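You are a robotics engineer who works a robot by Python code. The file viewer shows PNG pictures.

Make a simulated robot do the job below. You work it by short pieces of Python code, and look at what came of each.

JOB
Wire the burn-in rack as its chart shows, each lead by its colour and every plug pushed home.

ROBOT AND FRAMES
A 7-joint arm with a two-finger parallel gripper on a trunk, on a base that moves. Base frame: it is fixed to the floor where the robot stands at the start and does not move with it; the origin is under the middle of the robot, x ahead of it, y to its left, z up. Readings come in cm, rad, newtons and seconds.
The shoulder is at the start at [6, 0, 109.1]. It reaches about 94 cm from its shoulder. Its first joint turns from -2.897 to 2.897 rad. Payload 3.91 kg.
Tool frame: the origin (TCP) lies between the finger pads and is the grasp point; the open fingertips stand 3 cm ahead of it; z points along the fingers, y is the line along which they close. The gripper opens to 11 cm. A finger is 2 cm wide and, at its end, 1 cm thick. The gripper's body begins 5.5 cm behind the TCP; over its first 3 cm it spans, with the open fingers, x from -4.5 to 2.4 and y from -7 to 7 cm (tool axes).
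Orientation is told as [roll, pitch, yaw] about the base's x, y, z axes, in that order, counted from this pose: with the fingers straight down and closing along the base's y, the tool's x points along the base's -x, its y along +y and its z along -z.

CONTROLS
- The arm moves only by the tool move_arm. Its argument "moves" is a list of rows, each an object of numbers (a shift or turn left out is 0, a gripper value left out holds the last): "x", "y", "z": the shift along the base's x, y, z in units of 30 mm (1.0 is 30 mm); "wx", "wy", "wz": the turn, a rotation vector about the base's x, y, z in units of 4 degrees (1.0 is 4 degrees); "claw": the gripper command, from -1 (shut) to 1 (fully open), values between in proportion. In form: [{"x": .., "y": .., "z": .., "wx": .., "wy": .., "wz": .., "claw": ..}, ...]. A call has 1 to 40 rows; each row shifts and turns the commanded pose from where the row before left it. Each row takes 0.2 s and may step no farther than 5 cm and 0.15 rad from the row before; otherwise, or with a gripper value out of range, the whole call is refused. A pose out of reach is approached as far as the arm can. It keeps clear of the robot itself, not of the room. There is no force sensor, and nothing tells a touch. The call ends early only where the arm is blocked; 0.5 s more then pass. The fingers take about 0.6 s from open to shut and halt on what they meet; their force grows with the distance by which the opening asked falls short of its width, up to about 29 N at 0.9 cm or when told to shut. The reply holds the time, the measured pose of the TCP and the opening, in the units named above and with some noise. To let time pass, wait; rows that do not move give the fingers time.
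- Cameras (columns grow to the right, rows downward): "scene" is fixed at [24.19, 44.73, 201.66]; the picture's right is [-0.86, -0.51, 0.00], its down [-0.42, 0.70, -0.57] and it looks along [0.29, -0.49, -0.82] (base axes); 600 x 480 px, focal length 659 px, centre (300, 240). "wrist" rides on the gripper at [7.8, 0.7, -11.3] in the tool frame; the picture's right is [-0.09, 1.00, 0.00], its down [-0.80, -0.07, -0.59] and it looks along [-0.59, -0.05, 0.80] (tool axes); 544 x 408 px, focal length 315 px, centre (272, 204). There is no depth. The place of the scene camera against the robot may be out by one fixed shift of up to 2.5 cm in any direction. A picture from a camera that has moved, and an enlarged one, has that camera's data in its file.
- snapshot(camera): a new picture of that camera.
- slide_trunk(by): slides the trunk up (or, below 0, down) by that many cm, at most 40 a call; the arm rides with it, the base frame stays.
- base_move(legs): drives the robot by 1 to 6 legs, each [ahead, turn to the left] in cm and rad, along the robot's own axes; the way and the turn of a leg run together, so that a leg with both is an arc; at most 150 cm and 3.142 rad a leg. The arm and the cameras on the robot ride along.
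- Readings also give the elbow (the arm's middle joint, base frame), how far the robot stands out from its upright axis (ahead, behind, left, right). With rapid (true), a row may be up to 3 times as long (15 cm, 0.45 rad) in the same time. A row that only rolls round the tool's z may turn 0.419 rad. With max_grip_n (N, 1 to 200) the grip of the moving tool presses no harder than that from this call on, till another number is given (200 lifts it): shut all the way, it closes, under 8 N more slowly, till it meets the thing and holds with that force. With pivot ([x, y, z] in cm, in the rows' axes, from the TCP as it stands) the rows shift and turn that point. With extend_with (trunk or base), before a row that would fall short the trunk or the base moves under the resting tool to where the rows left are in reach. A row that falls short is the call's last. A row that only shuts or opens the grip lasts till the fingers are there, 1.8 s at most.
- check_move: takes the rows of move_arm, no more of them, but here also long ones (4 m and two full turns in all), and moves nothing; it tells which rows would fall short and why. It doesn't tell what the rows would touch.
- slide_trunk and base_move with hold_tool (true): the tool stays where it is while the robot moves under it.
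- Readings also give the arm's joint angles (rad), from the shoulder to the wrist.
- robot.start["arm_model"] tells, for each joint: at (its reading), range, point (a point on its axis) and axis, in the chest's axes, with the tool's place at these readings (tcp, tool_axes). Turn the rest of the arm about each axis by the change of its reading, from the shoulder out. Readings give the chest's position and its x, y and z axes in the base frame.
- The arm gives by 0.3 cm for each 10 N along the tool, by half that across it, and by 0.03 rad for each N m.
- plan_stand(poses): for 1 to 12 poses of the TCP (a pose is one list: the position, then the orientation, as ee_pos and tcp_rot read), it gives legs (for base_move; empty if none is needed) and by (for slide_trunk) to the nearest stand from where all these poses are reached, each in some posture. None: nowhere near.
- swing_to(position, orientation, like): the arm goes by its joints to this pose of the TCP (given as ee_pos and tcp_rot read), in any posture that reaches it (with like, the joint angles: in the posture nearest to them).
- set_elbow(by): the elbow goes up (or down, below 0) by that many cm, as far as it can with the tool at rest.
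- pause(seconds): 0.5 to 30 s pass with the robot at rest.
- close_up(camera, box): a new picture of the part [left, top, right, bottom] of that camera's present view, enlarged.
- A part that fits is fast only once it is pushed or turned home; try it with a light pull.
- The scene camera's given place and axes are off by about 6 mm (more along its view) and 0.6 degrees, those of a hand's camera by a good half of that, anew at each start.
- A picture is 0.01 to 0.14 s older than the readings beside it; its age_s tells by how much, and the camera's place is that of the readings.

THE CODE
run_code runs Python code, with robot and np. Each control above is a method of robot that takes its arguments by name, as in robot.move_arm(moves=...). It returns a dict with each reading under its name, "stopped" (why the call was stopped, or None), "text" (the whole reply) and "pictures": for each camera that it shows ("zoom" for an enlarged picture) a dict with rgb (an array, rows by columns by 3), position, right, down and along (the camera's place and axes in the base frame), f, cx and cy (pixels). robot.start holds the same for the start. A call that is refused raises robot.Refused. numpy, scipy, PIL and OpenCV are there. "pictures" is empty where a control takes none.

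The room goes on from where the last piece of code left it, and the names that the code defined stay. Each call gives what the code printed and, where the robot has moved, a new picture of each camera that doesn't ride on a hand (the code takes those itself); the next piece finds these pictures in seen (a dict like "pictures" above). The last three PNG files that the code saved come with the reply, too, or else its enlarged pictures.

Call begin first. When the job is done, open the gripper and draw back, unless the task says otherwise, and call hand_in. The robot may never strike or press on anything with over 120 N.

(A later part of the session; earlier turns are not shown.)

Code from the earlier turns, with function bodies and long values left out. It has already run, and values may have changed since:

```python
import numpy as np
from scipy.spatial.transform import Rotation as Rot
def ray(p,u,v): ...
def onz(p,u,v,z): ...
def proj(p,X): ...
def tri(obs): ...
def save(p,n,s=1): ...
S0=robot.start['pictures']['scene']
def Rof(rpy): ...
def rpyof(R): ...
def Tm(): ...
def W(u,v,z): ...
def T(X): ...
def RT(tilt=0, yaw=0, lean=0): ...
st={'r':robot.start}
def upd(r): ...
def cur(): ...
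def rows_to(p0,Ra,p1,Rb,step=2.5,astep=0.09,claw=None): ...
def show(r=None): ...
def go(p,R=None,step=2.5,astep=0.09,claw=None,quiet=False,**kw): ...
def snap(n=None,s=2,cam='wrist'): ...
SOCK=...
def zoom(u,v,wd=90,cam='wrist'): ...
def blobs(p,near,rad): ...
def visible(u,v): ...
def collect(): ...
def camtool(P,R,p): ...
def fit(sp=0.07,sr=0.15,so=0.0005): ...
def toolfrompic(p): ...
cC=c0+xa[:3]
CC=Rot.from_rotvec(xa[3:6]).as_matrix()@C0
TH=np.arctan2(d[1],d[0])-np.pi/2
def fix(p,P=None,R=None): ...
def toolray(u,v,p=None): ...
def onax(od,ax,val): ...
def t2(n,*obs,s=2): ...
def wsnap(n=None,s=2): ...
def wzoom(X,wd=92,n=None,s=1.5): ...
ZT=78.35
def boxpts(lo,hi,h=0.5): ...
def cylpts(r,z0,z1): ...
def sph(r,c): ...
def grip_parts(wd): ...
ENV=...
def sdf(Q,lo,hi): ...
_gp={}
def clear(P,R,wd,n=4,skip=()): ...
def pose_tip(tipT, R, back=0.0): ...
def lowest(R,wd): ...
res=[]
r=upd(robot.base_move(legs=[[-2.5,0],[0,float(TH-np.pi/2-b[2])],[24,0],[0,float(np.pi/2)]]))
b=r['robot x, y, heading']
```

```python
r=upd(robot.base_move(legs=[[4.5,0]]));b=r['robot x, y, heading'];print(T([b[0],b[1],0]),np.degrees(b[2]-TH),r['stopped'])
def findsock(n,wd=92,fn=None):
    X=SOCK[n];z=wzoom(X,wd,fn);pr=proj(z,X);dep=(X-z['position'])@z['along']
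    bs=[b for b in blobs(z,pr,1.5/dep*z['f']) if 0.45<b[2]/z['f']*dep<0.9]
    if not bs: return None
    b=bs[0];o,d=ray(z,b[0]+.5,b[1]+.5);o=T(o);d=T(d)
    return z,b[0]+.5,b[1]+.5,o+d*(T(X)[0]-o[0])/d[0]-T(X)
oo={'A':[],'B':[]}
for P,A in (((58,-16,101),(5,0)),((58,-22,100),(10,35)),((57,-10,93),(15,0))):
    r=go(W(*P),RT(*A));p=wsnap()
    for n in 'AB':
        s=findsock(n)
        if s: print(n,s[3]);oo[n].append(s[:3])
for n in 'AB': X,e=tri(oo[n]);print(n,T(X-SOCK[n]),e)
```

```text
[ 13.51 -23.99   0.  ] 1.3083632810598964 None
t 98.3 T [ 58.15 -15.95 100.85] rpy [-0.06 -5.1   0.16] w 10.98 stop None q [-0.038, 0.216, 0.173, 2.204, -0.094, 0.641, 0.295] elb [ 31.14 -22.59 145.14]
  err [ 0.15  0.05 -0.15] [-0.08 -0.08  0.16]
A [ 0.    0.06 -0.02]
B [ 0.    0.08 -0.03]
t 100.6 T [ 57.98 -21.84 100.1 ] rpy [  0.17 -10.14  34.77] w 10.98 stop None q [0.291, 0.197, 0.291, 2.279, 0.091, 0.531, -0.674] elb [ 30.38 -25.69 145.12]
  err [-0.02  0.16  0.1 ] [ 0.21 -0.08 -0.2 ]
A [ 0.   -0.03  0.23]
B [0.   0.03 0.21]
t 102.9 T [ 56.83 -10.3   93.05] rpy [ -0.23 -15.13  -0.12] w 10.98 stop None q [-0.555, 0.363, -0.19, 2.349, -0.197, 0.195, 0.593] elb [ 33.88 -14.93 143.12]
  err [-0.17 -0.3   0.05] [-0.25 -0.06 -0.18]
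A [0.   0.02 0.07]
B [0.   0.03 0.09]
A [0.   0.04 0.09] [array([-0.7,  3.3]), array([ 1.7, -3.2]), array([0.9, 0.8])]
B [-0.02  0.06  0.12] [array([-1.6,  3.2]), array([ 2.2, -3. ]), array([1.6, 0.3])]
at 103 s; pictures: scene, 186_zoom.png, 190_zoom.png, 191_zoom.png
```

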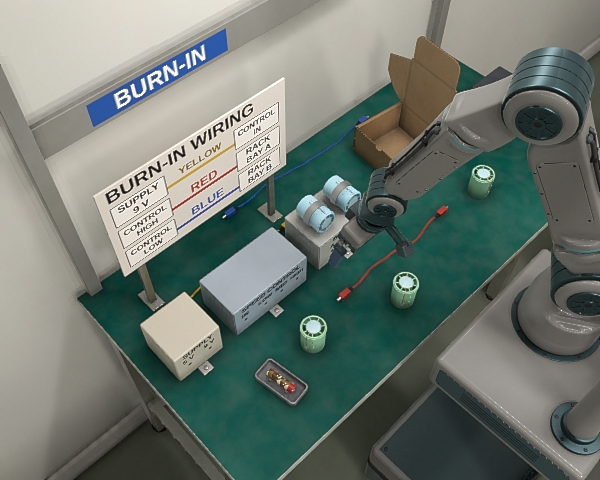

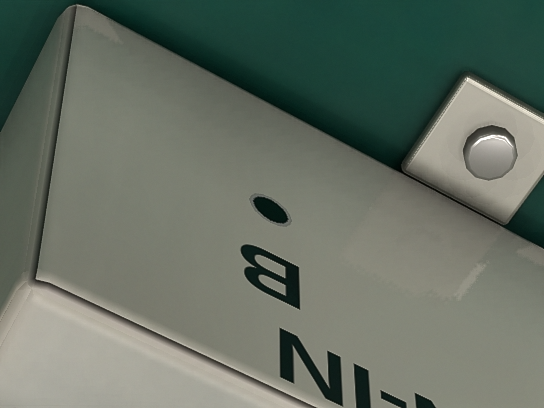

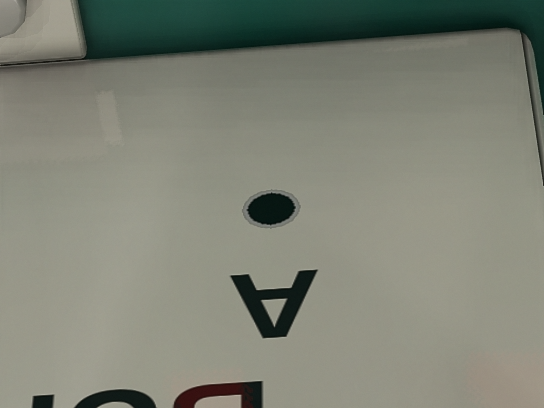

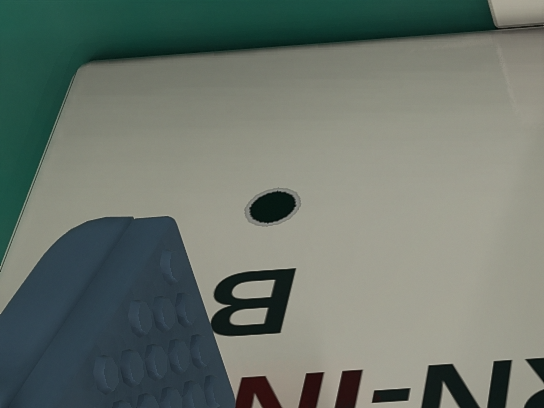

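```python
z=oo['A'][-1][0]
for u,v in ((262,45),(450,33)):
    o,d=ray(z,u,v);o=T(o);d=T(d);print('box bottom edge',o+d*(63.82-o[0])/d[0])
st['cmd']=st['PR'];RES=[]
def mv(P,R=None,step=2.5,astep=0.09,claw=None,quiet=True,via=False,**kw):
    p0,Ra=st['cmd']
    if R is None: R=Ra
    P=np.array(P,float);rows=rows_to(p0,Ra,P,R,step,astep,claw)
    for i in range(0,len(rows),40):
        r=upd(robot.move_arm(moves=rows[i:i+40],**kw))
        if r['stopped']:
            print(r['text']);st['cmd']=cur();raise RuntimeError('stopped')
    st['cmd']=(P,R)
    e=np.r_[T(np.array(r['ee_pos'])-P),T(np.degrees(Rot.from_matrix(Rof(r['tcp_rot'])@R.T).as_rotvec()))];RES.append(e)
    if np.abs(e[:3]).max()>0.7 or np.abs(e[3:]).max()>1.5: print('LARGE ERR',e,r['text'])
    if not quiet: print('tcp',T(P),'err',e,'w',r['gripper_width'],'q',r['joint angles'],'elb',T(r['elbow']))
    return r
def dm(du=0,dv=0,dz=0,**kw): return mv(st['cmd'][0]+W(du,dv,dz),**kw)
mv(W(58,-14,100),RT(5),quiet=False)
for i in range(10): dm(0,(-1)**i*0.5,0.5,quiet=False)
print(np.mean(RES,0),np.std(RES,0))
res=[]
for yaw in range(112,125,2):
  for tilt in (40,43,46,50):
   for lean in (0,3,6):
    for tu,tv in ((77.8,-10.6),):
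     R=RT(tilt,yaw,lean);zt=ZT+0.12-lowest(R,2.4)
     P=pose_tip((tu,tv,zt),R)
     res.append((clear(P,R,2.4,4,skip=('tabRb','plateR')),yaw,tilt,lean,tu,round(zt-ZT,2)))
res.sort(key=lambda a:-a[0][0][0])
for a in res[:8]:print(a)
```

```text
box bottom edge [ 63.82 -10.72  78.34]
box bottom edge [63.82 -7.86 78.4 ]
tcp [ 58. -14. 100.] err [ 0.04 -0.04 -0.01 -0.    0.3   0.11] w 10.98 q [-0.258, 0.243, -0.019, 2.199, -0.028, 0.621, 0.279] elb [ 31.6  -20.56 144.49]
tcp [ 58.  -13.5 100.5] err [-0.16 -0.18 -0.05 -0.11  0.3   0.04] w 10.98 q [-0.269, 0.234, -0.017, 2.192, -0.031, 0.637, 0.293] elb [ 31.34 -20.68 144.69]
tcp [ 58. -14. 101.] err [ 0.01 -0.07 -0.03 -0.    0.3   0.05] w 10.98 q [-0.258, 0.223, -0.019, 2.19, -0.028, 0.649, 0.279] elb [ 30.95 -20.97 144.98]
tcp [ 58.  -13.5 101.5] err [ 0.05 -0.18 -0.12 -0.11  0.3   0.04] w 10.98 q [-0.269, 0.215, -0.016, 2.18, -0.031, 0.667, 0.295] elb [ 30.53 -20.88 145.1 ]
tcp [ 58. -14. 102.] err [ 0.07 -0.07  0.02 -0.    0.3   0.11] w 10.98 q [-0.258, 0.204, -0.019, 2.18, -0.028, 0.677, 0.278] elb [ 30.26 -21.03 145.26]
tcp [ 58.  -13.5 102.5] err [ 0.06 -0.1   0.08 -0.11  0.3   0.04] w 10.98 q [-0.267, 0.197, -0.016, 2.168, -0.03, 0.698, 0.291] elb [ 30.32 -20.65 145.32]
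tcp [ 58. -14. 103.] err [ 0.07 -0.15  0.07 -0.    0.3   0.11] w 10.98 q [-0.258, 0.185, -0.019, 2.168, -0.026, 0.71, 0.276] elb [ 29.81 -21.02 145.59]
tcp [ 58.  -13.5 103.5] err [ 0.06 -0.15  0.05 -0.11  0.3   0.04] w 10.98 q [-0.267, 0.182, -0.016, 2.155, -0.03, 0.728, 0.291] elb [ 29.46 -20.77 145.3 ]
tcp [ 58. -14. 104.] err [ 0.05 -0.09 -0.03 -0.    0.3   0.11] w 10.98 q [-0.258, 0.168, -0.019, 2.154, -0.026, 0.74, 0.276] elb [ 29.03 -21.13 145.59]
tcp [ 58.  -13.5 104.5] err [ 0.01 -0.09  0.01 -0.11  0.3   0.1 ] w 10.98 q [-0.267, 0.164, -0.014, 2.145, -0.03, 0.754, 0.291] elb [ 29.05 -21.44 145.53]
tcp [ 58. -14. 105.] err [ 0.05 -0.14 -0.13 -0.    0.3   0.11] w 10.98 q [-0.257, 0.152, -0.019, 2.143, -0.026, 0.768, 0.274] elb [ 28.77 -21.3  145.71]
[ 0.03 -0.11 -0.01 -0.05  0.3   0.07] [0.06 0.05 0.07 0.06 0.   0.03]
([(0.77, 'fing', 'postR'), (0.77, 'fing', 'rack'), (0.81, 'body', 'rack'), (1.04, 'wrist', 'wall')], 120, 50, 0, 77.8, np.float64(0.89))
([(0.71, 'body', 'rack'), (0.76, 'fing', 'postR'), (0.8, 'fing', 'rack'), (1.8, 'wrist', 'wall')], 112, 50, 6, 77.8, np.float64(1.11))
([(0.7, 'fing', 'postR'), (0.81, 'fing', 'rack'), (0.93, 'body', 'rack'), (1.24, 'wrist', 'wall')], 114, 50, 6, 77.8, np.float64(1.11))
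([(0.69, 'body', 'rack'), (0.77, 'fing', 'postR'), (0.78, 'fing', 'rack'), (1.41, 'wrist', 'wall')], 116, 50, 3, 77.8, np.float64(1.0))
([(0.69, 'fing', 'postR'), (0.77, 'fing', 'rack'), (0.78, 'body', 'rack'), (1.06, 'wrist', 'wall')], 122, 46, 0, 77.8, np.float64(0.84))
([(0.68, 'fing', 'postR'), (0.77, 'body', 'rack'), (0.77, 'fing', 'rack'), (1.35, 'wrist', 'wall')], 118, 46, 3, 77.8, np.float64(0.95))
([(0.68, 'fing', 'postR'), (0.79, 'fing', 'rack'), (0.88, 'wrist', 'wall'), (0.92, 'body', 'rack')], 118, 50, 3, 77.8, np.float64(1.0))
([(0.66, 'fing', 'postR'), (0.79, 'fing', 'rack'), (0.82, 'body', 'rack'), (1.57, 'wrist', 'wall')], 114, 46, 6, 77.8, np.float64(1.07))
at 111 s; pictures: scene
```

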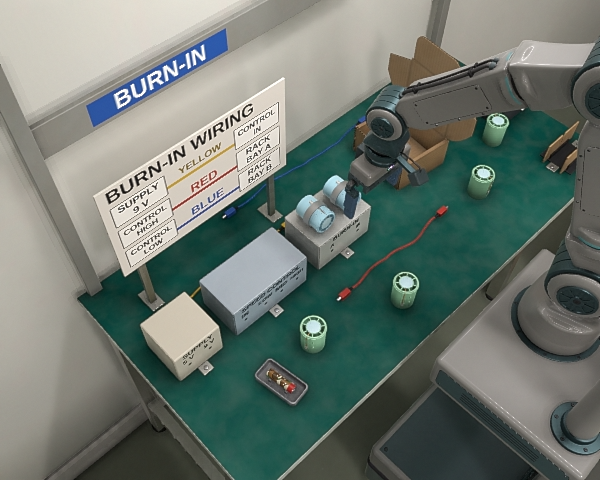

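```python
def recenter(k=8,rot=True):
    e=np.mean(RES[-k:],0);P,R=st['cmd']
    st['cmd']=(P+W(*e[:3]),Rot.from_rotvec(np.radians(W(*e[3:]))).as_matrix()@R if rot else R);RES.clear();return e
recenter(11);ZT=78.33
def cl(wd): return float(np.clip(wd/5.5-1,-1,1))
def interp(A,B,n):
    rv=Rot.from_matrix(B[1]@A[1].T).as_rotvec()
    return [(A[0]+(B[0]-A[0])*s,Rot.from_rotvec(rv*s).as_matrix()@A[1]) for s in np.linspace(0,1,n+1)[1:]]
def checkpath(wps,wd,n=6,skip=('tabRb','plateR'),reach=True):
    A=st['cmd'];rows=[]
    for B in wps:
        cs=sorted([c for Q in interp(A,B,n) for c in clear(*Q,wd,2,skip)])
        u=[];[u.append(c) for c in cs if c[1:] not in [x[1:] for x in u]]
        print(T(B[0]),u[:3]);rows+=rows_to(*A,*B,step=400,astep=1.5);A=B
    if reach: print(robot.check_move(moves=rows)['text'])
RY=RT(47,118,3);zt=ZT+0.12-lowest(RY,2.4);print(zt)
wpY=[(W(62,-24,108),RT(5,20)),(W(68,-26,106),RT(15,100)),(pose_tip((75,-21,100),RY),RY),(pose_tip((77.5,-18,88),RY),RY),(pose_tip((78.2,-15.5,81.5),RY),RY),(pose_tip((78.1,-13.5,zt+0.4),RY),RY),(pose_tip((77.8,-10.6,zt),RY),RY)]
checkpath(wpY,2.4)
```

```text
79.29549051052346
[ 62. -24. 108.] [(11.44, 'fing', 'fanB'), (11.58, 'fing', 'fanA')]
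[ 68. -26. 106.] [(10.9, 'fing', 'fanB'), (13.55, 'body', 'chart'), (14.98, 'fing', 'fanA')]
[ 76.12 -22.89 102.04] [(4.03, 'wrist', 'wall'), (6.67, 'fing', 'fanB'), (10.5, 'body', 'chart')]
[ 78.62 -19.89  90.04] [(1.12, 'fing', 'rack'), (1.14, 'fing', 'fanB'), (1.53, 'wrist', 'wall')]
[ 79.32 -17.39  83.54] [(0.71, 'fing', 'rack'), (0.83, 'wrist', 'wall')]
[ 79.22 -15.39  81.74] [(0.84, 'wrist', 'wall'), (1.07, 'fing', 'rack')]
[ 78.92 -12.49  81.34] [(0.68, 'fing', 'postR'), (0.77, 'fing', 'rack'), (0.86, 'body', 'rack')]
every row is in reach
at 111 s; pictures: scene
```

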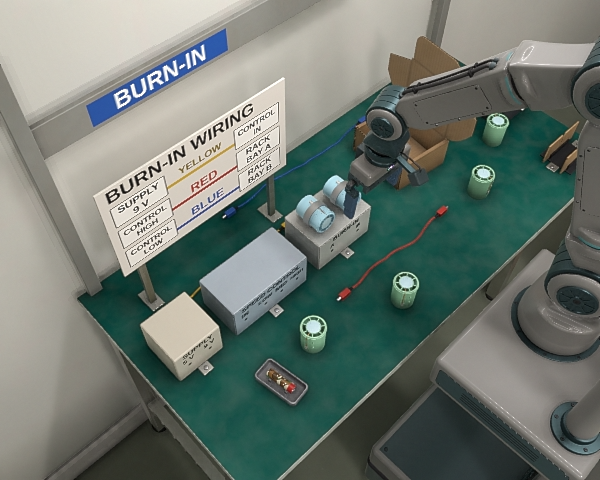

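```python
for B in wpY[:3]: mv(*B,claw=cl(2.5),quiet=False)
def wsnap(n=None,s=2):
    r=upd(robot.pause(seconds=0.5));p=snap(n,s);P,R=toolfrompic(p);P2,R2=cur()
    st['PR']=((P+P2)/2,R2)
    return fix(p,*st['PR'])
def szoom(X,wd=120,n=None,s=1.5):
    u,v=proj(S0,X);z=zoom(u,v,wd,'scene')
    if n: save(z,n,s)
    return z
y1=wsnap('a.png')
zz=szoom(st['cmd'][0]-12*st['cmd'][1][:,2],170,'b.png')
```

```text
tcp [ 62. -24. 108.] err [ 0.01  0.07 -0.13 -0.02 -0.11 -0.08] w 2.53 q [-0.024, 0.171, -0.066, 2.019, 0.059, 0.869, -0.407] elb [ 29.4  -23.7  145.28]
tcp [ 68. -26. 106.] err [-0.03  0.15 -0.07  0.01  0.34  0.18] w 2.53 q [0.302, 0.424, 0.178, 1.735, 0.201, 1.079, -1.965] elb [ 37.72 -28.7  141.62]
tcp [ 76.12 -22.89 102.04] err [-0.03  0.12  0.35 -0.15  0.2   0.4 ] w 2.53 q [0.37, 0.949, 0.342, 1.114, 0.365, 1.628, -2.19] elb [ 50.53 -34.22 128.16]
at 118 s; pictures: scene, a.png, b.png
```

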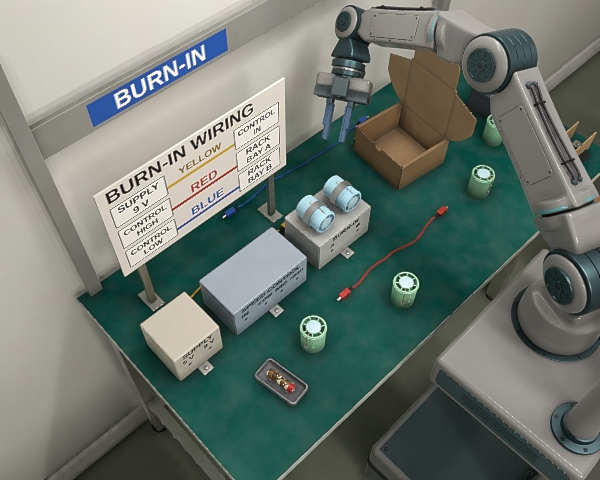

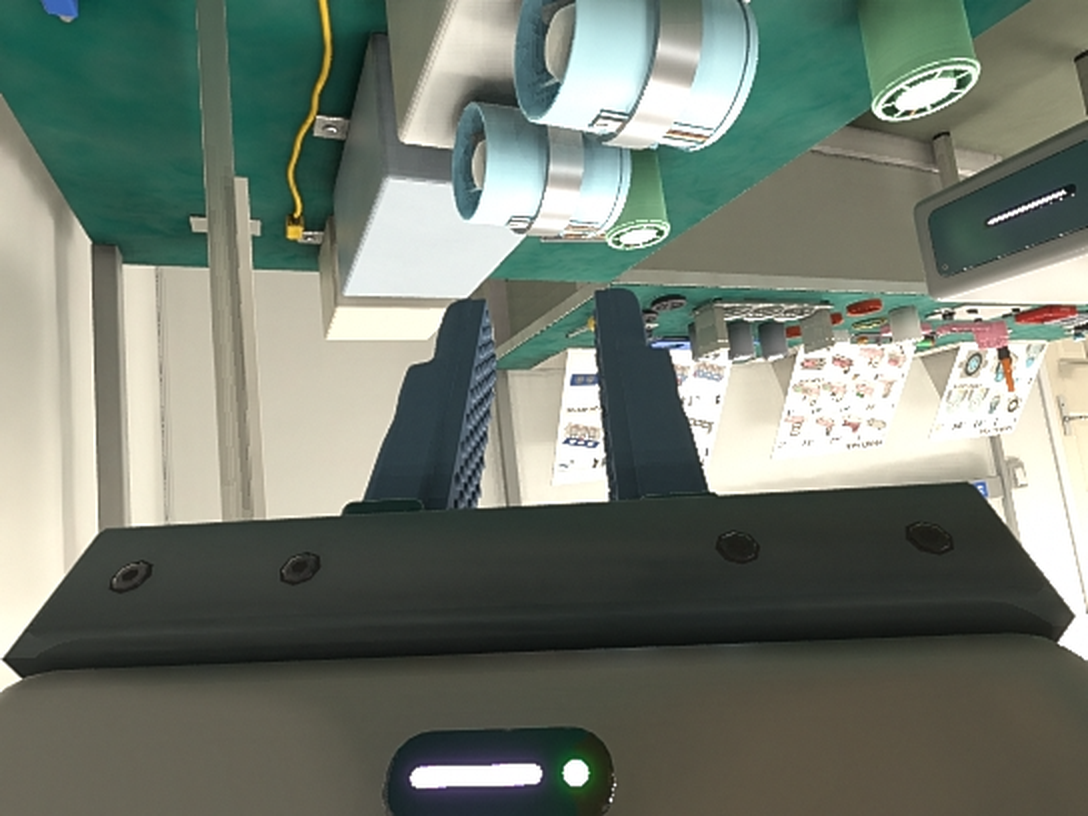

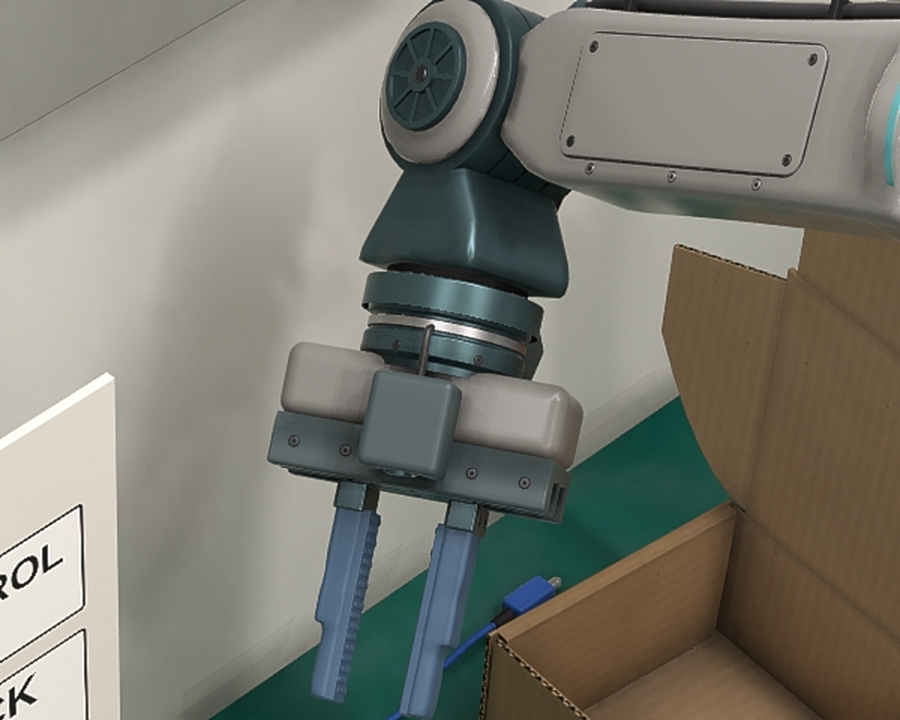

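```python
mv(*wpY[3],step=1.5,quiet=False)
mv(wpY[4][0]+W(0.3,0,0.3),wpY[4][1],step=1,quiet=False)
y2=wsnap('a.png')
z=wzoom(W(77.55,-10.5,79),120,'c.png');yz2=z
zz=szoom(W(79,-16,84),100,'b.png')
print(clear(*st['PR'],2.5,5))
```

```text
tcp [ 78.62 -19.89  90.04] err [-0.03 -0.03  0.19 -0.23  0.12  0.25] w 2.53 q [0.302, 1.187, 0.337, 0.997, 0.332, 1.503, -2.22] elb [ 54.68 -32.79 119.77]
tcp [ 79.62 -17.39  83.84] err [-0.03  0.1   0.12 -0.27  0.19  0.33] w 2.53 q [0.25, 1.325, 0.339, 0.888, 0.321, 1.461, -2.218] elb [ 56.23 -31.12 114.23]
[(0.44, 'wrist', 'wall'), (1.43, 'fing', 'rack'), (2.56, 'body', 'rack'), (2.73, 'fing', 'tabRb'), (3.04, 'body', 'fanB')]
at 123 s; pictures: scene, a.png, c.png, b.png
```

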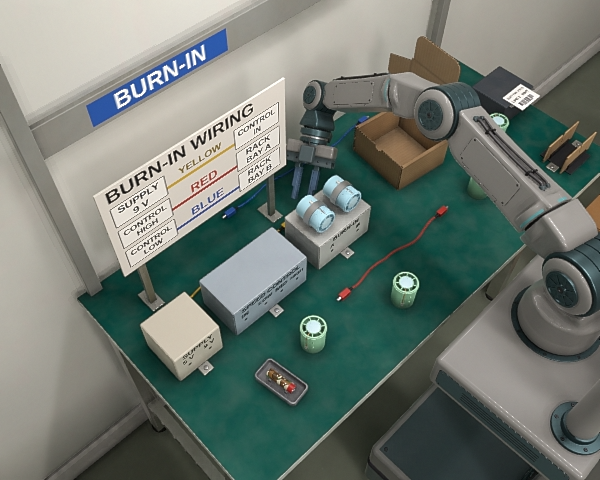

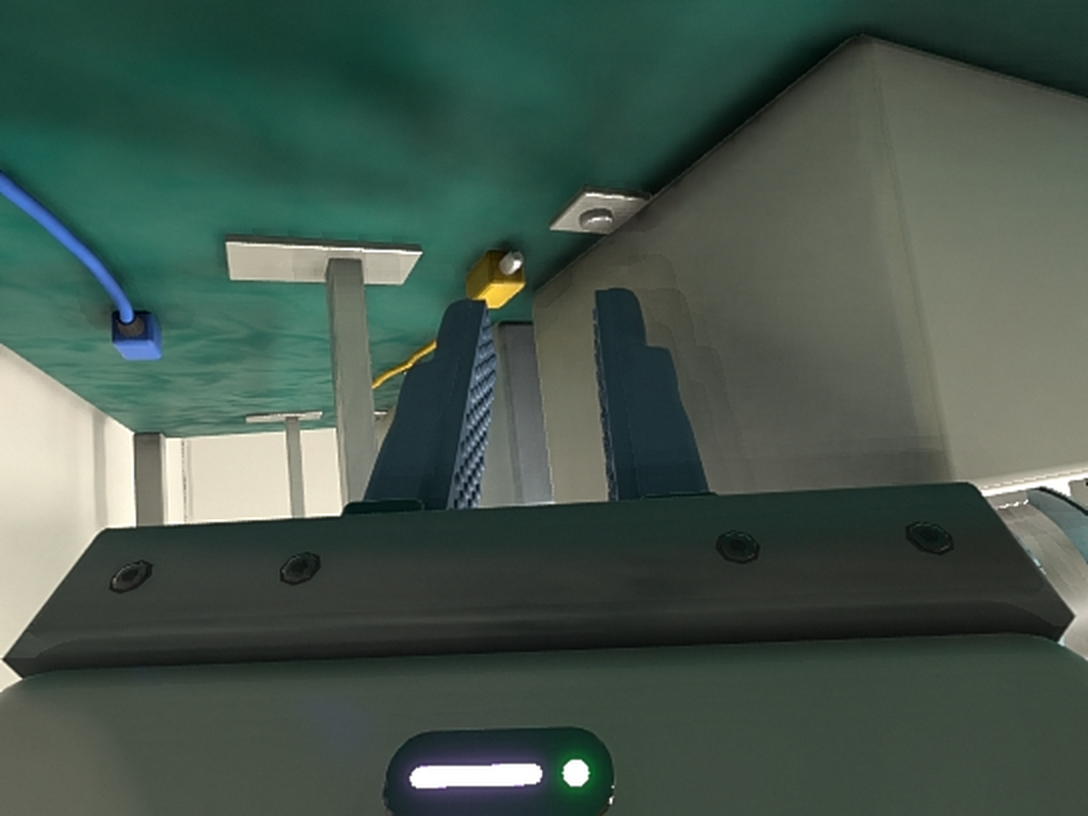

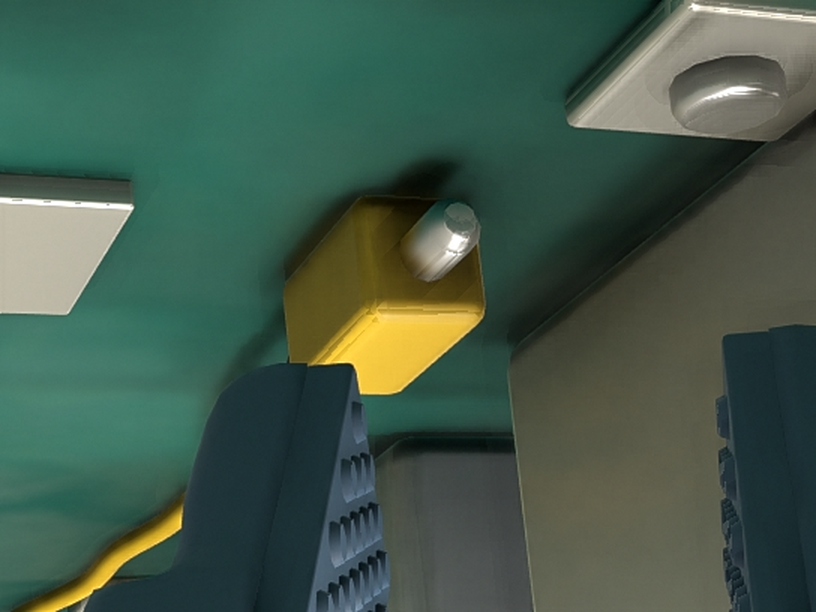

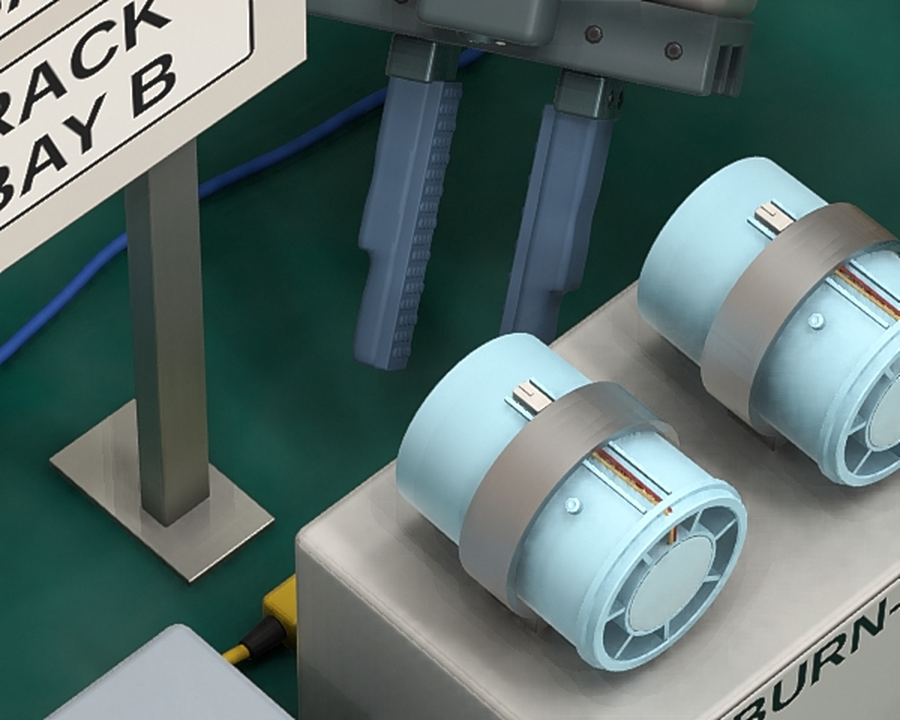

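```python
for n,(u,v,z) in dict(fbl=(362,197,ZT),fbr=(478,200,ZT),rbl=(285,285,ZT),plate=(133,181,ZT),rackfar=(510,352,ZT)).items(): print(n,T(onz(yz2,u/1.5,v/1.5,z)))
for h in (1.2,1.3,1.4):
  print(h,[T(onz(yz2,u/1.5,v/1.5,ZT+h)) for u,v in ((374,313),(486,313),(398,394))],T(onz(yz2,460/1.5,219/1.5,ZT+h/2)))
for n,(u,v,z) in dict(rackc=(862,33,ZT),post1=(327,259,ZT+.3),post2=(361,260,ZT+.3),blueboot=(128,320,ZT+.65)).items(): print(n,T(onz(y2,u/2,v/2,z)))
print(np.mean(RES[-2:],0))
```

```text
fbl [ 78.35 -11.63  78.33]
fbr [ 77.2  -11.72  78.33]
rbl [78.35 -9.23 78.33]
plate [ 80.54 -11.7   78.33]
rackfar [74.96 -7.28 78.33]
1.2 [array([ 78.43, -11.82,  79.53]), array([ 77.34, -11.92,  79.53]), array([77.29, -9.38, 79.53])] [ 77.84 -12.69  78.93]
1.3 [array([ 78.54, -12.1 ,  79.63]), array([ 77.47, -12.2 ,  79.63]), array([77.42, -9.69, 79.63])] [ 77.9  -12.81  78.98]
1.4 [array([ 78.65, -12.38,  79.73]), array([ 77.6 , -12.48,  79.73]), array([ 77.54, -10.01,  79.73])] [ 77.95 -12.93  79.03]
rackc [ 74.87 -22.65  78.33]
post1 [ 83.21 -11.    78.63]
post2 [ 82.24 -11.04  78.63]
blueboot [89.01 -5.66 78.98]
[-0.03  0.03  0.15 -0.25  0.16  0.29]
at 123 s; pictures: none, as the robot has not moved
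```

```python
recenter(2)
mv(pose_tip((78.15,-13.5,zt+0.45),RY),RY,step=0.7,quiet=False)
mv(pose_tip((77.85,-10.9,zt+0.03),RY),RY,step=0.5,quiet=False)
y3=wsnap('a.png')
z=wzoom(W(77.75,-10.9,79),140,'c.png')
zz=szoom(W(79,-13,82),100,'b.png')
print(clear(*st['PR'],2.5,5))
```

```text
tcp [ 79.27 -15.39  81.79] err [ 0.08 -0.08 -0.16  0.15 -0.17 -0.33] w 2.53 q [0.232, 1.353, 0.347, 0.908, 0.328, 1.4, -2.222] elb [ 56.74 -30.74 113.39]
tcp [ 78.97 -12.79  81.37] err [ 0.12 -0.02 -0.2   0.15 -0.17 -0.33] w 2.53 q [0.202, 1.349, 0.36, 0.937, 0.337, 1.356, -2.203] elb [ 56.51 -29.65 113.67]
[(0.06, 'fing', 'plateR'), (0.51, 'fing', 'tabRb'), (0.63, 'fing', 'postR'), (0.85, 'body', 'rack'), (0.89, 'fing', 'rack')]
at 126 s; pictures: scene, a.png, c.png, b.png
```

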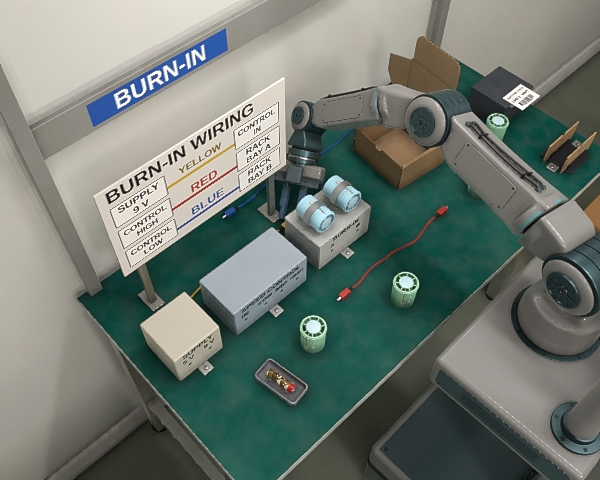

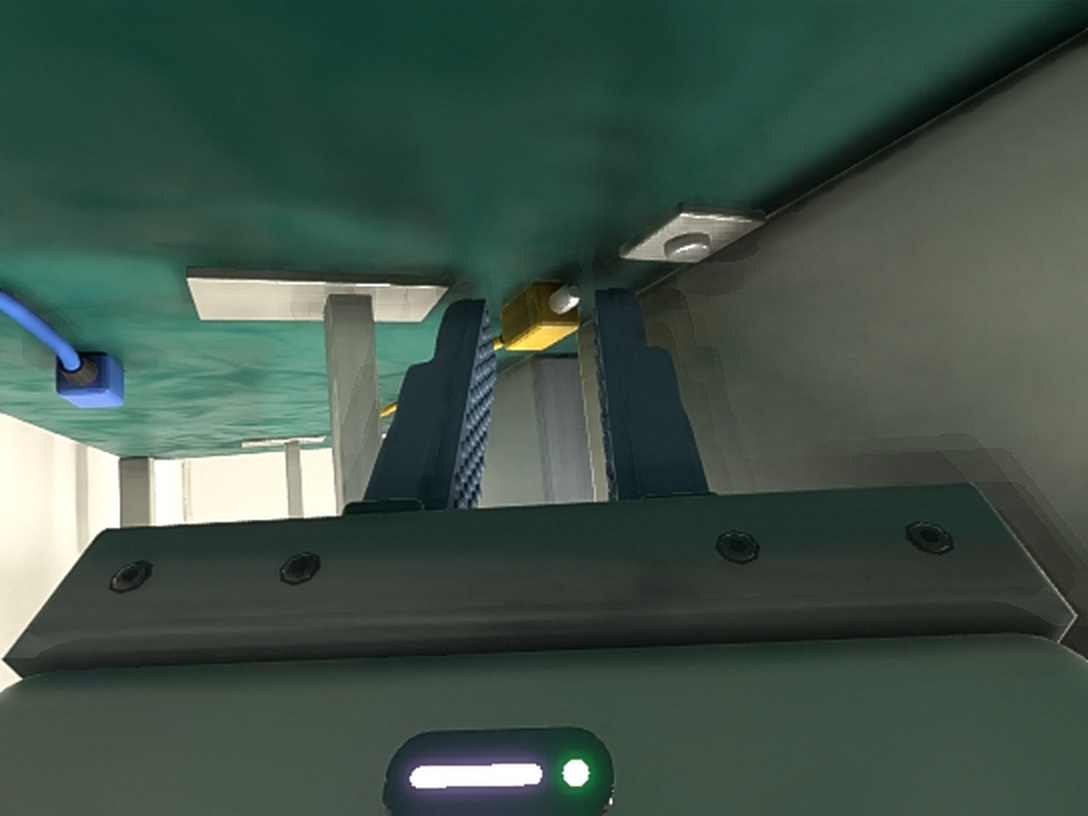

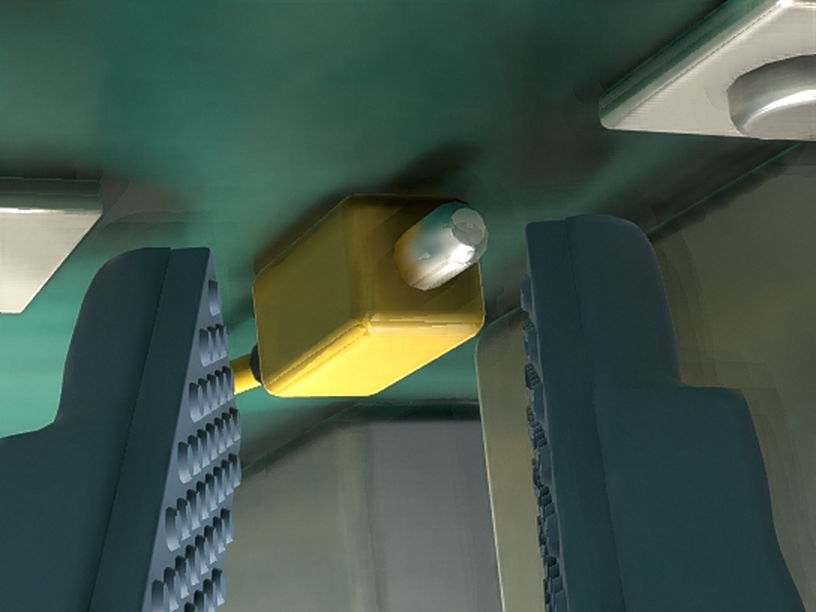

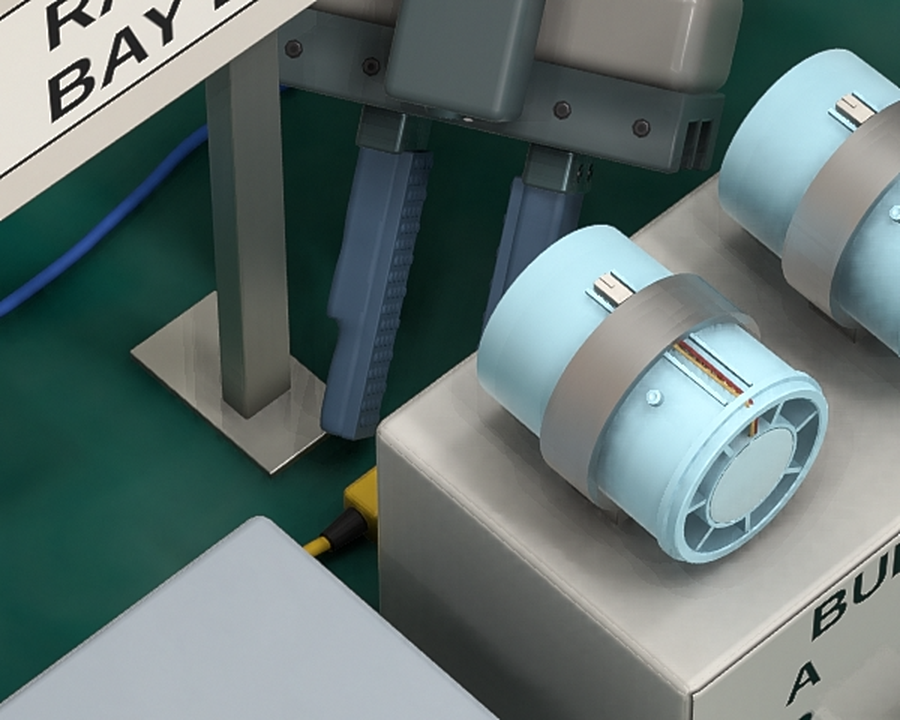

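```python
yz3=z
def totool(X,PR=None):
    P,R=PR or st['PR'];return R.T@(np.array(X)-P)
for n,a,b in (('ftl',(374,313),(370,321)),('ftr',(486,313),(485,323)),('fbl',(362,197),(349,195)),('pin',(460,219),(469,226))):
    X=t2(n,(yz2,*a),(yz3,*b),s=1.5);print('   tool',totool(X))
for n,(u,v,zz_) in dict(fbl=(349,195,ZT),ftl=(370,321,ZT+1.2),ftr=(485,323,ZT+1.2),rbl=(253,280,ZT)).items():
    X=onz(yz3,u/1.5,v/1.5,zz_);print(n,T(X),totool(X))
for u,v,y in ((208,248,-1.27),(527,223,1.27)):
    o,d=ray(yz3,u/1.5,v/1.5);P,R=st['PR'];q=onax((totool(o),R.T@d),0,1.0);print(q,T(P+R@q))
```

```text
ftl [77.67 -9.94 78.86] [(0.2, -0.2), (-0.3, 0.3)]
   tool [-0.4  -0.16  3.87]
ftr [ 76.49 -10.05  78.88] [(-0.9, 1.1), (1.0, -1.2)]
   tool [-0.69  0.93  4.22]
fbl [77.49 -9.44 77.43] [(-1.0, 1.2), (1.1, -1.3)]
   tool [ 0.28 -0.3   5.21]
pin [ 77.13 -11.1   78.29] [(-0.3, 0.5), (0.4, -0.5)]
   tool [0.58 0.83 3.71]
fbl [ 78.65 -11.89  78.33] [ 1.47 -0.15  2.63]
ftl [ 78.81 -12.38  79.53] [ 0.94 -0.    1.44]
ftr [ 77.77 -12.34  79.53] [0.63 0.9  1.85]
rbl [78.62 -9.48 78.33] [-0.03 -1.24  4.16]
[ 1.   -1.4   2.81] [ 79.55 -10.9   78.49]
[1.   1.3  2.83] [ 77.16 -12.14  78.61]
at 126 s; pictures: none, as the robot has not moved
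```

```python
Pn=st['cmd'][0]+W(-0.25,0.6,0);print(clear(Pn+W(.1,0,-.15),RY,2.5,5))
mv(Pn,step=0.3,quiet=False)
def grip(wd,n=3,**kw):
    r=upd(robot.move_arm(moves=[{'claw':cl(wd)} for _ in range(n)],**kw));print('grip',r['gripper_width'],r['stopped'],T(np.array(r['ee_pos'])-st['cmd'][0]));return r
grip(1.8,1);grip(0)
y4=wsnap('a.png')
z=wzoom(W(77.75,-10.9,79),140,'c.png')
zz=szoom(W(79,-13,82),100,'b.png')
```

```text
[(0.25, 'fing', 'plateR'), (0.56, 'fing', 'postR'), (0.63, 'fing', 'rack'), (0.66, 'body', 'rack'), (0.91, 'fing', 'tabRb')]
tcp [ 78.72 -12.19  81.37] err [-0.08  0.08 -0.19  0.15 -0.17 -0.33] w 2.53 q [0.185, 1.325, 0.33, 0.967, 0.374, 1.347, -2.215] elb [ 56.99 -28.98 114.04]
grip 1.83 None [-0.06  0.08 -0.16]
grip 1.2 None [-0.05  0.08 -0.18]
at 129 s; pictures: scene, a.png, c.png, b.png
```

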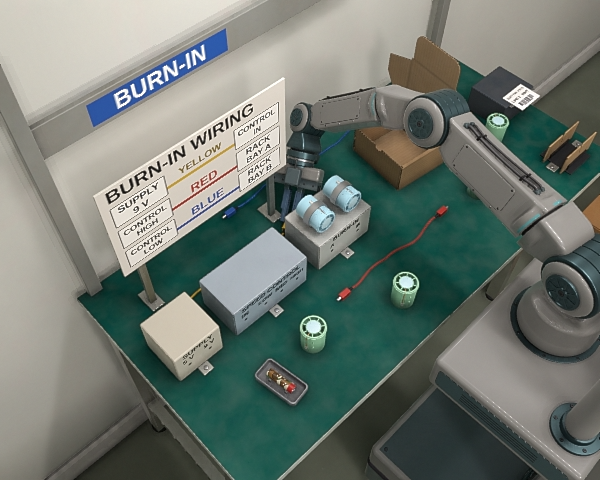

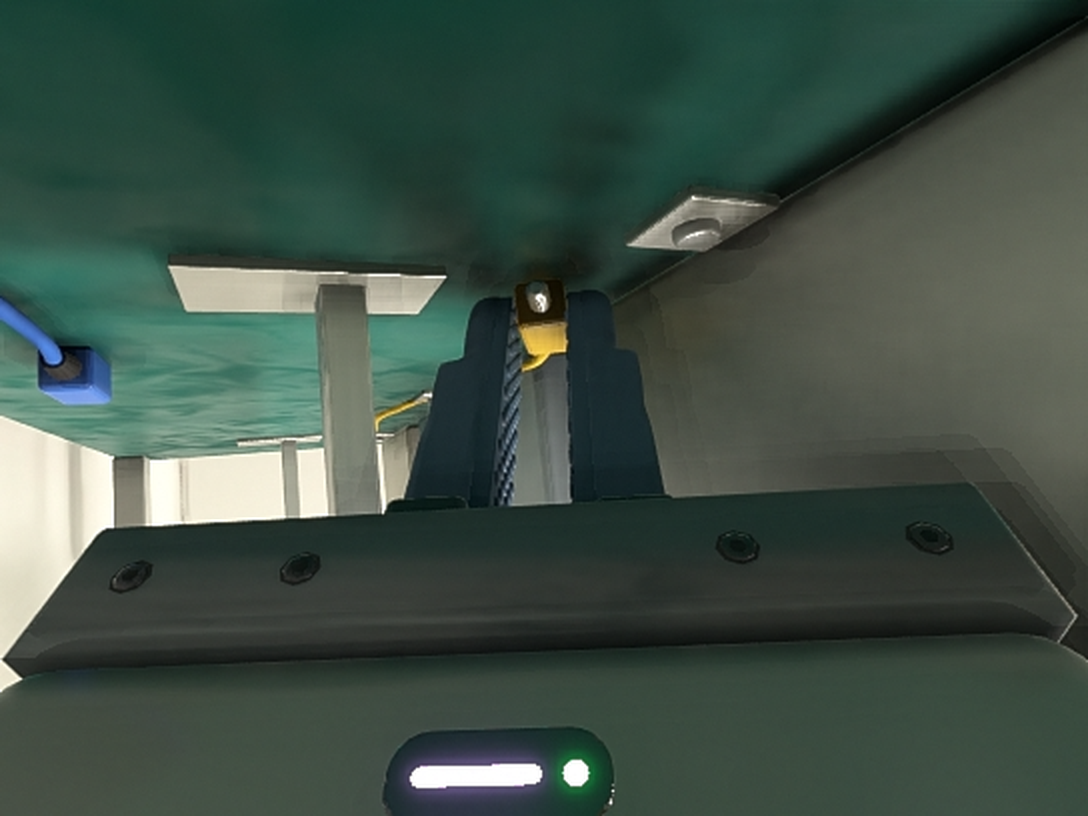

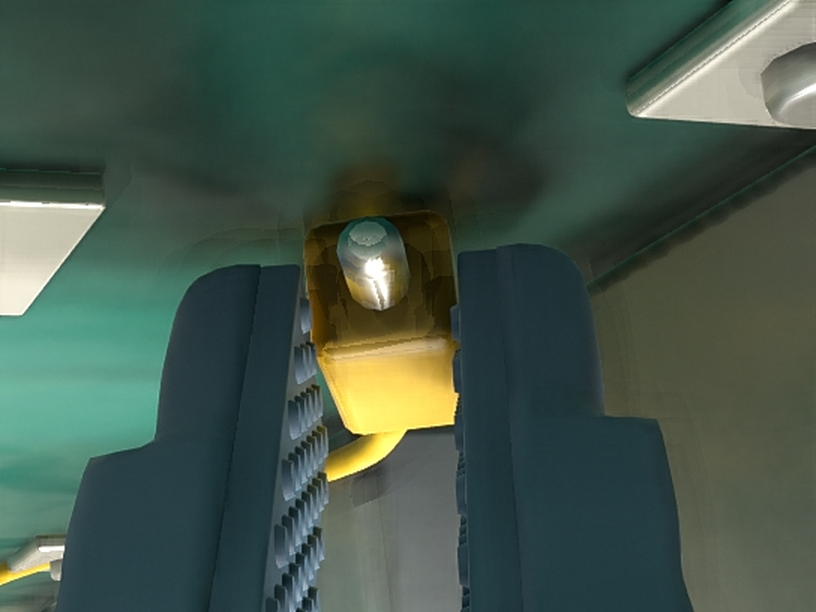

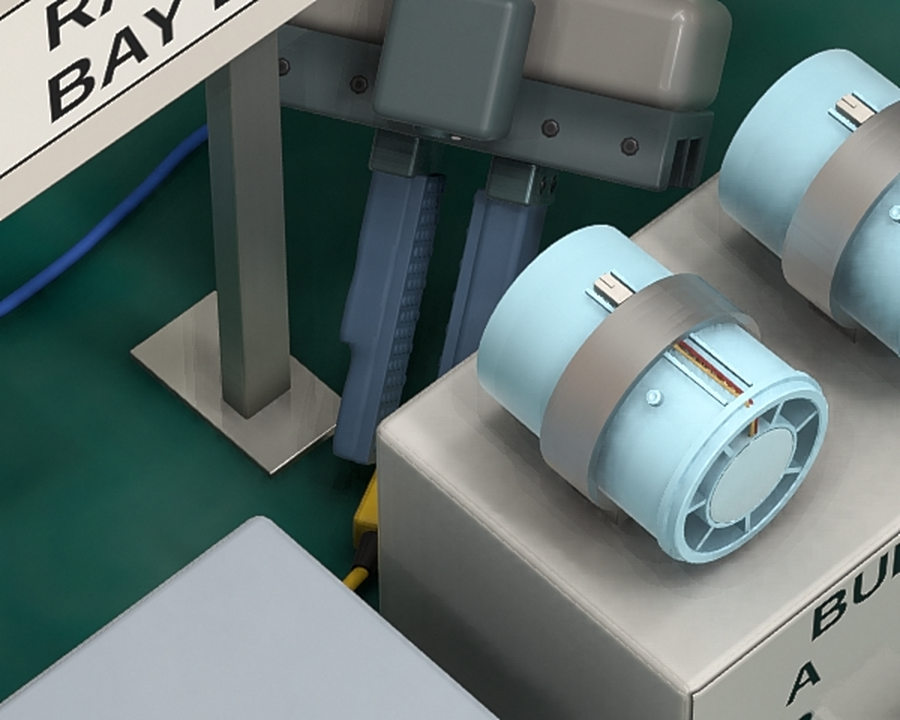

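```python
wp=[(pose_tip((77.9,-11.2,zt+0.6),RY),RY),(pose_tip((78.1,-15.5,81.5),RY),RY),(pose_tip((77.8,-21,85),RY),RY)]
R2=RT(25,100,0);wp.append((pose_tip((78.5,-27,88),R2),R2))
checkpath(wp,1.2)
for B in wp[:3]: mv(*B,step=0.8,quiet=False)
y5=wsnap('a.png')
zz=szoom(W(79,-13,82),140,'b.png')
```

```text
[ 79.02 -13.09  81.94] [(0.71, 'body', 'rack'), (1.13, 'wrist', 'wall'), (1.15, 'fing', 'rack')]
[ 79.22 -17.39  83.54] [(0.93, 'wrist', 'wall'), (1.25, 'body', 'rack'), (1.54, 'fing', 'rack')]
[ 78.92 -22.89  87.04] [(0.37, 'cam', 'carton'), (0.98, 'wrist', 'wall'), (1.45, 'fing', 'rack')]
[ 78.72 -28.25  90.72] [(1.4, 'fing', 'rack'), (1.62, 'cam', 'carton'), (3.97, 'fing', 'fanB')]
every row is in reach
tcp [ 79.02 -13.09  81.94] err [-0.02  0.01  0.    0.15 -0.17 -0.33] w 1.2 q [0.195, 1.323, 0.328, 0.949, 0.368, 1.37, -2.213] elb [ 56.82 -29.28 114.02]
tcp [ 79.22 -17.39  83.54] err [ 0.11 -0.07 -0.09  0.15 -0.17 -0.33] w 1.2 q [0.251, 1.304, 0.321, 0.934, 0.349, 1.435, -2.238] elb [ 56.18 -31.47 114.89]
tcp [ 78.92 -22.89  87.04] err [-0.04  0.04 -0.1   0.15 -0.17 -0.21] w 1.2 q [0.332, 1.248, 0.314, 0.941, 0.325, 1.518, -2.269] elb [ 55.05 -34.39 117.07]
at 134 s; pictures: scene, a.png, b.png
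```

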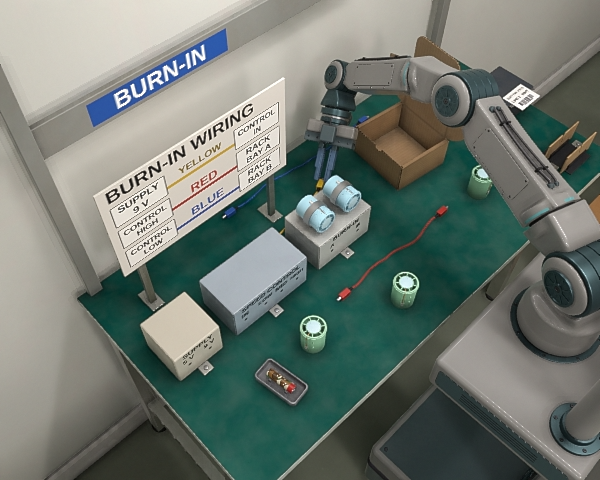

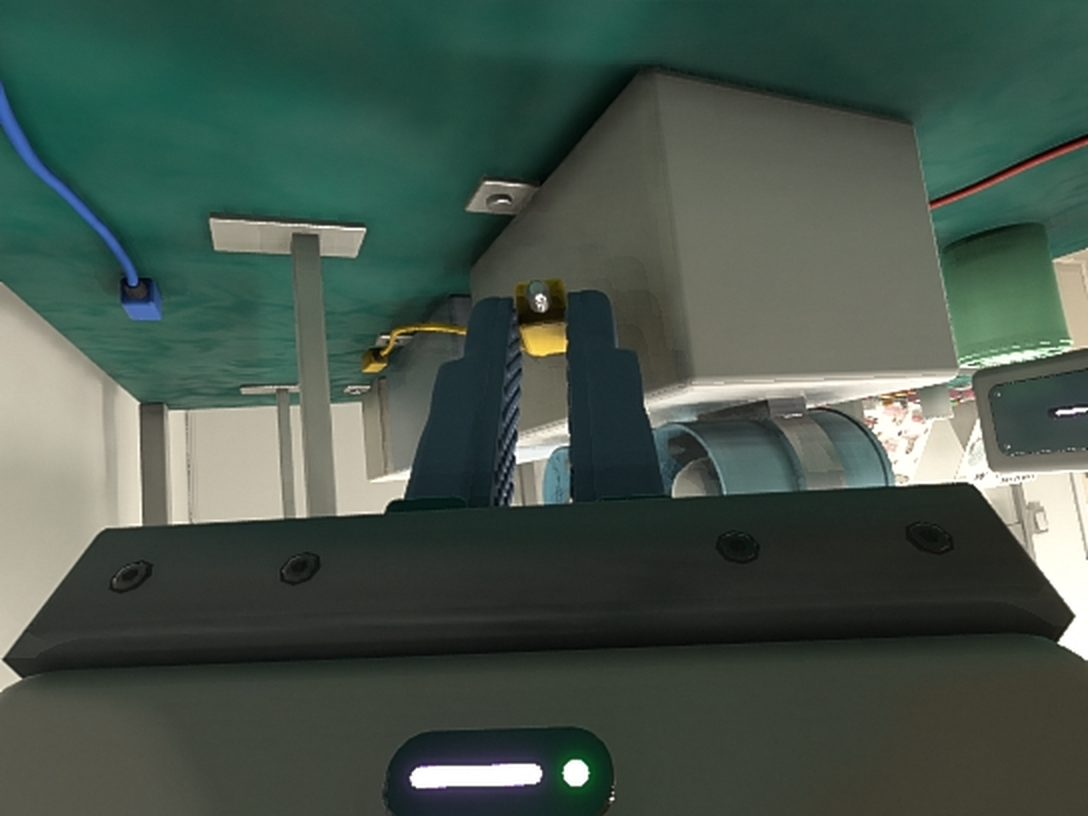

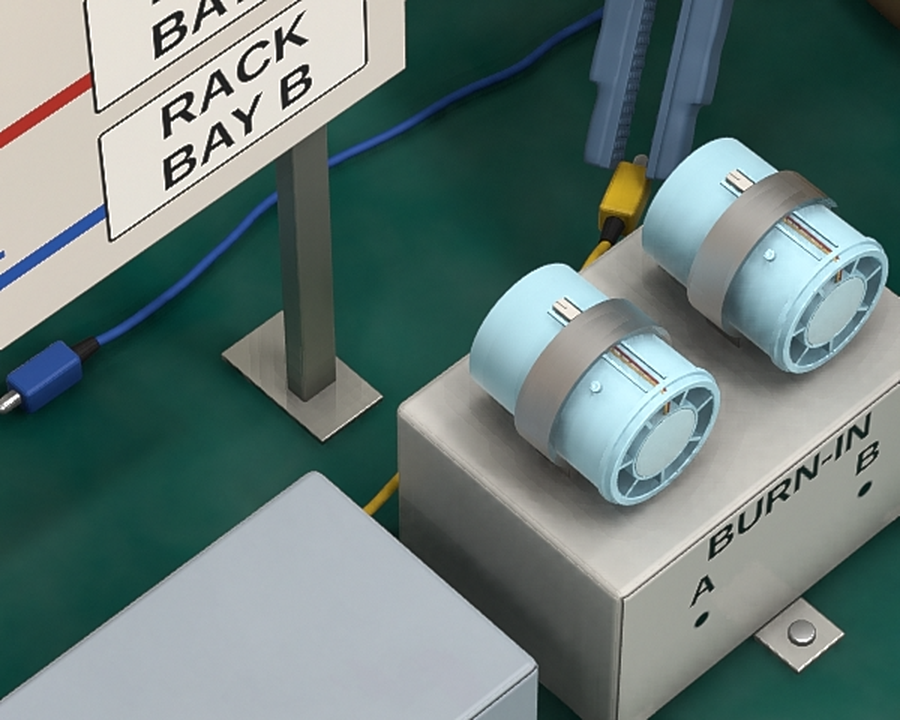

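```python
R2=RT(30,105,0);R3=RT(5,92,0)
wp=[(pose_tip((78.6,-22,91),RT(42,112,2)),RT(42,112,2)),(pose_tip((79,-25,99),R2),R2),(pose_tip((78.8,-26,108),R3),R3),(pose_tip((78.5,-28,116),R3),R3)]
checkpath(wp,1.2)
for B in wp[:3]: mv(*B,step=1.0,astep=0.05,quiet=False)
y6=wsnap('a.png')
zz=szoom(W(79,-17,92),200,'b.png')
```

```text
[ 79.42 -23.83  93.23] [(1.43, 'fing', 'rack'), (1.48, 'cam', 'carton'), (1.73, 'wrist', 'wall')]
[ 79.39 -26.45 101.6 ] [(3.27, 'wrist', 'wall'), (3.8, 'fing', 'fanB'), (6.45, 'body', 'wall')]
[ 78.81 -26.26 110.99] [(6.4, 'wrist', 'wall'), (7.12, 'body', 'wall'), (8.69, 'block', 'chart')]
[ 78.51 -28.26 118.99] [(9.0, 'wrist', 'wall'), (9.02, 'body', 'wall')]
every row is in reach
tcp [ 79.42 -23.83  93.23] err [-0.12 -0.05  0.03  0.17 -0.21 -0.26] w 1.2 q [0.354, 1.091, 0.3, 1.07, 0.349, 1.426, -2.201] elb [ 53.05 -34.56 123.94]
tcp [ 79.39 -26.45 101.6 ] err [ 0.03 -0.17 -0.04  0.32 -0.02 -0.27] w 1.2 q [0.353, 0.857, 0.248, 1.196, 0.304, 1.335, -2.084] elb [ 49.32 -33.1  131.31]
tcp [ 78.81 -26.26 110.99] err [ 0.12 -0.07 -0.07 -0.07 -0.06  0.06] w 1.2 q [0.129, 0.618, 0.066, 1.253, 0.052, 1.276, -1.677] elb [ 44.34 -26.5  138.15]
at 141 s; pictures: scene, a.png, b.png
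```

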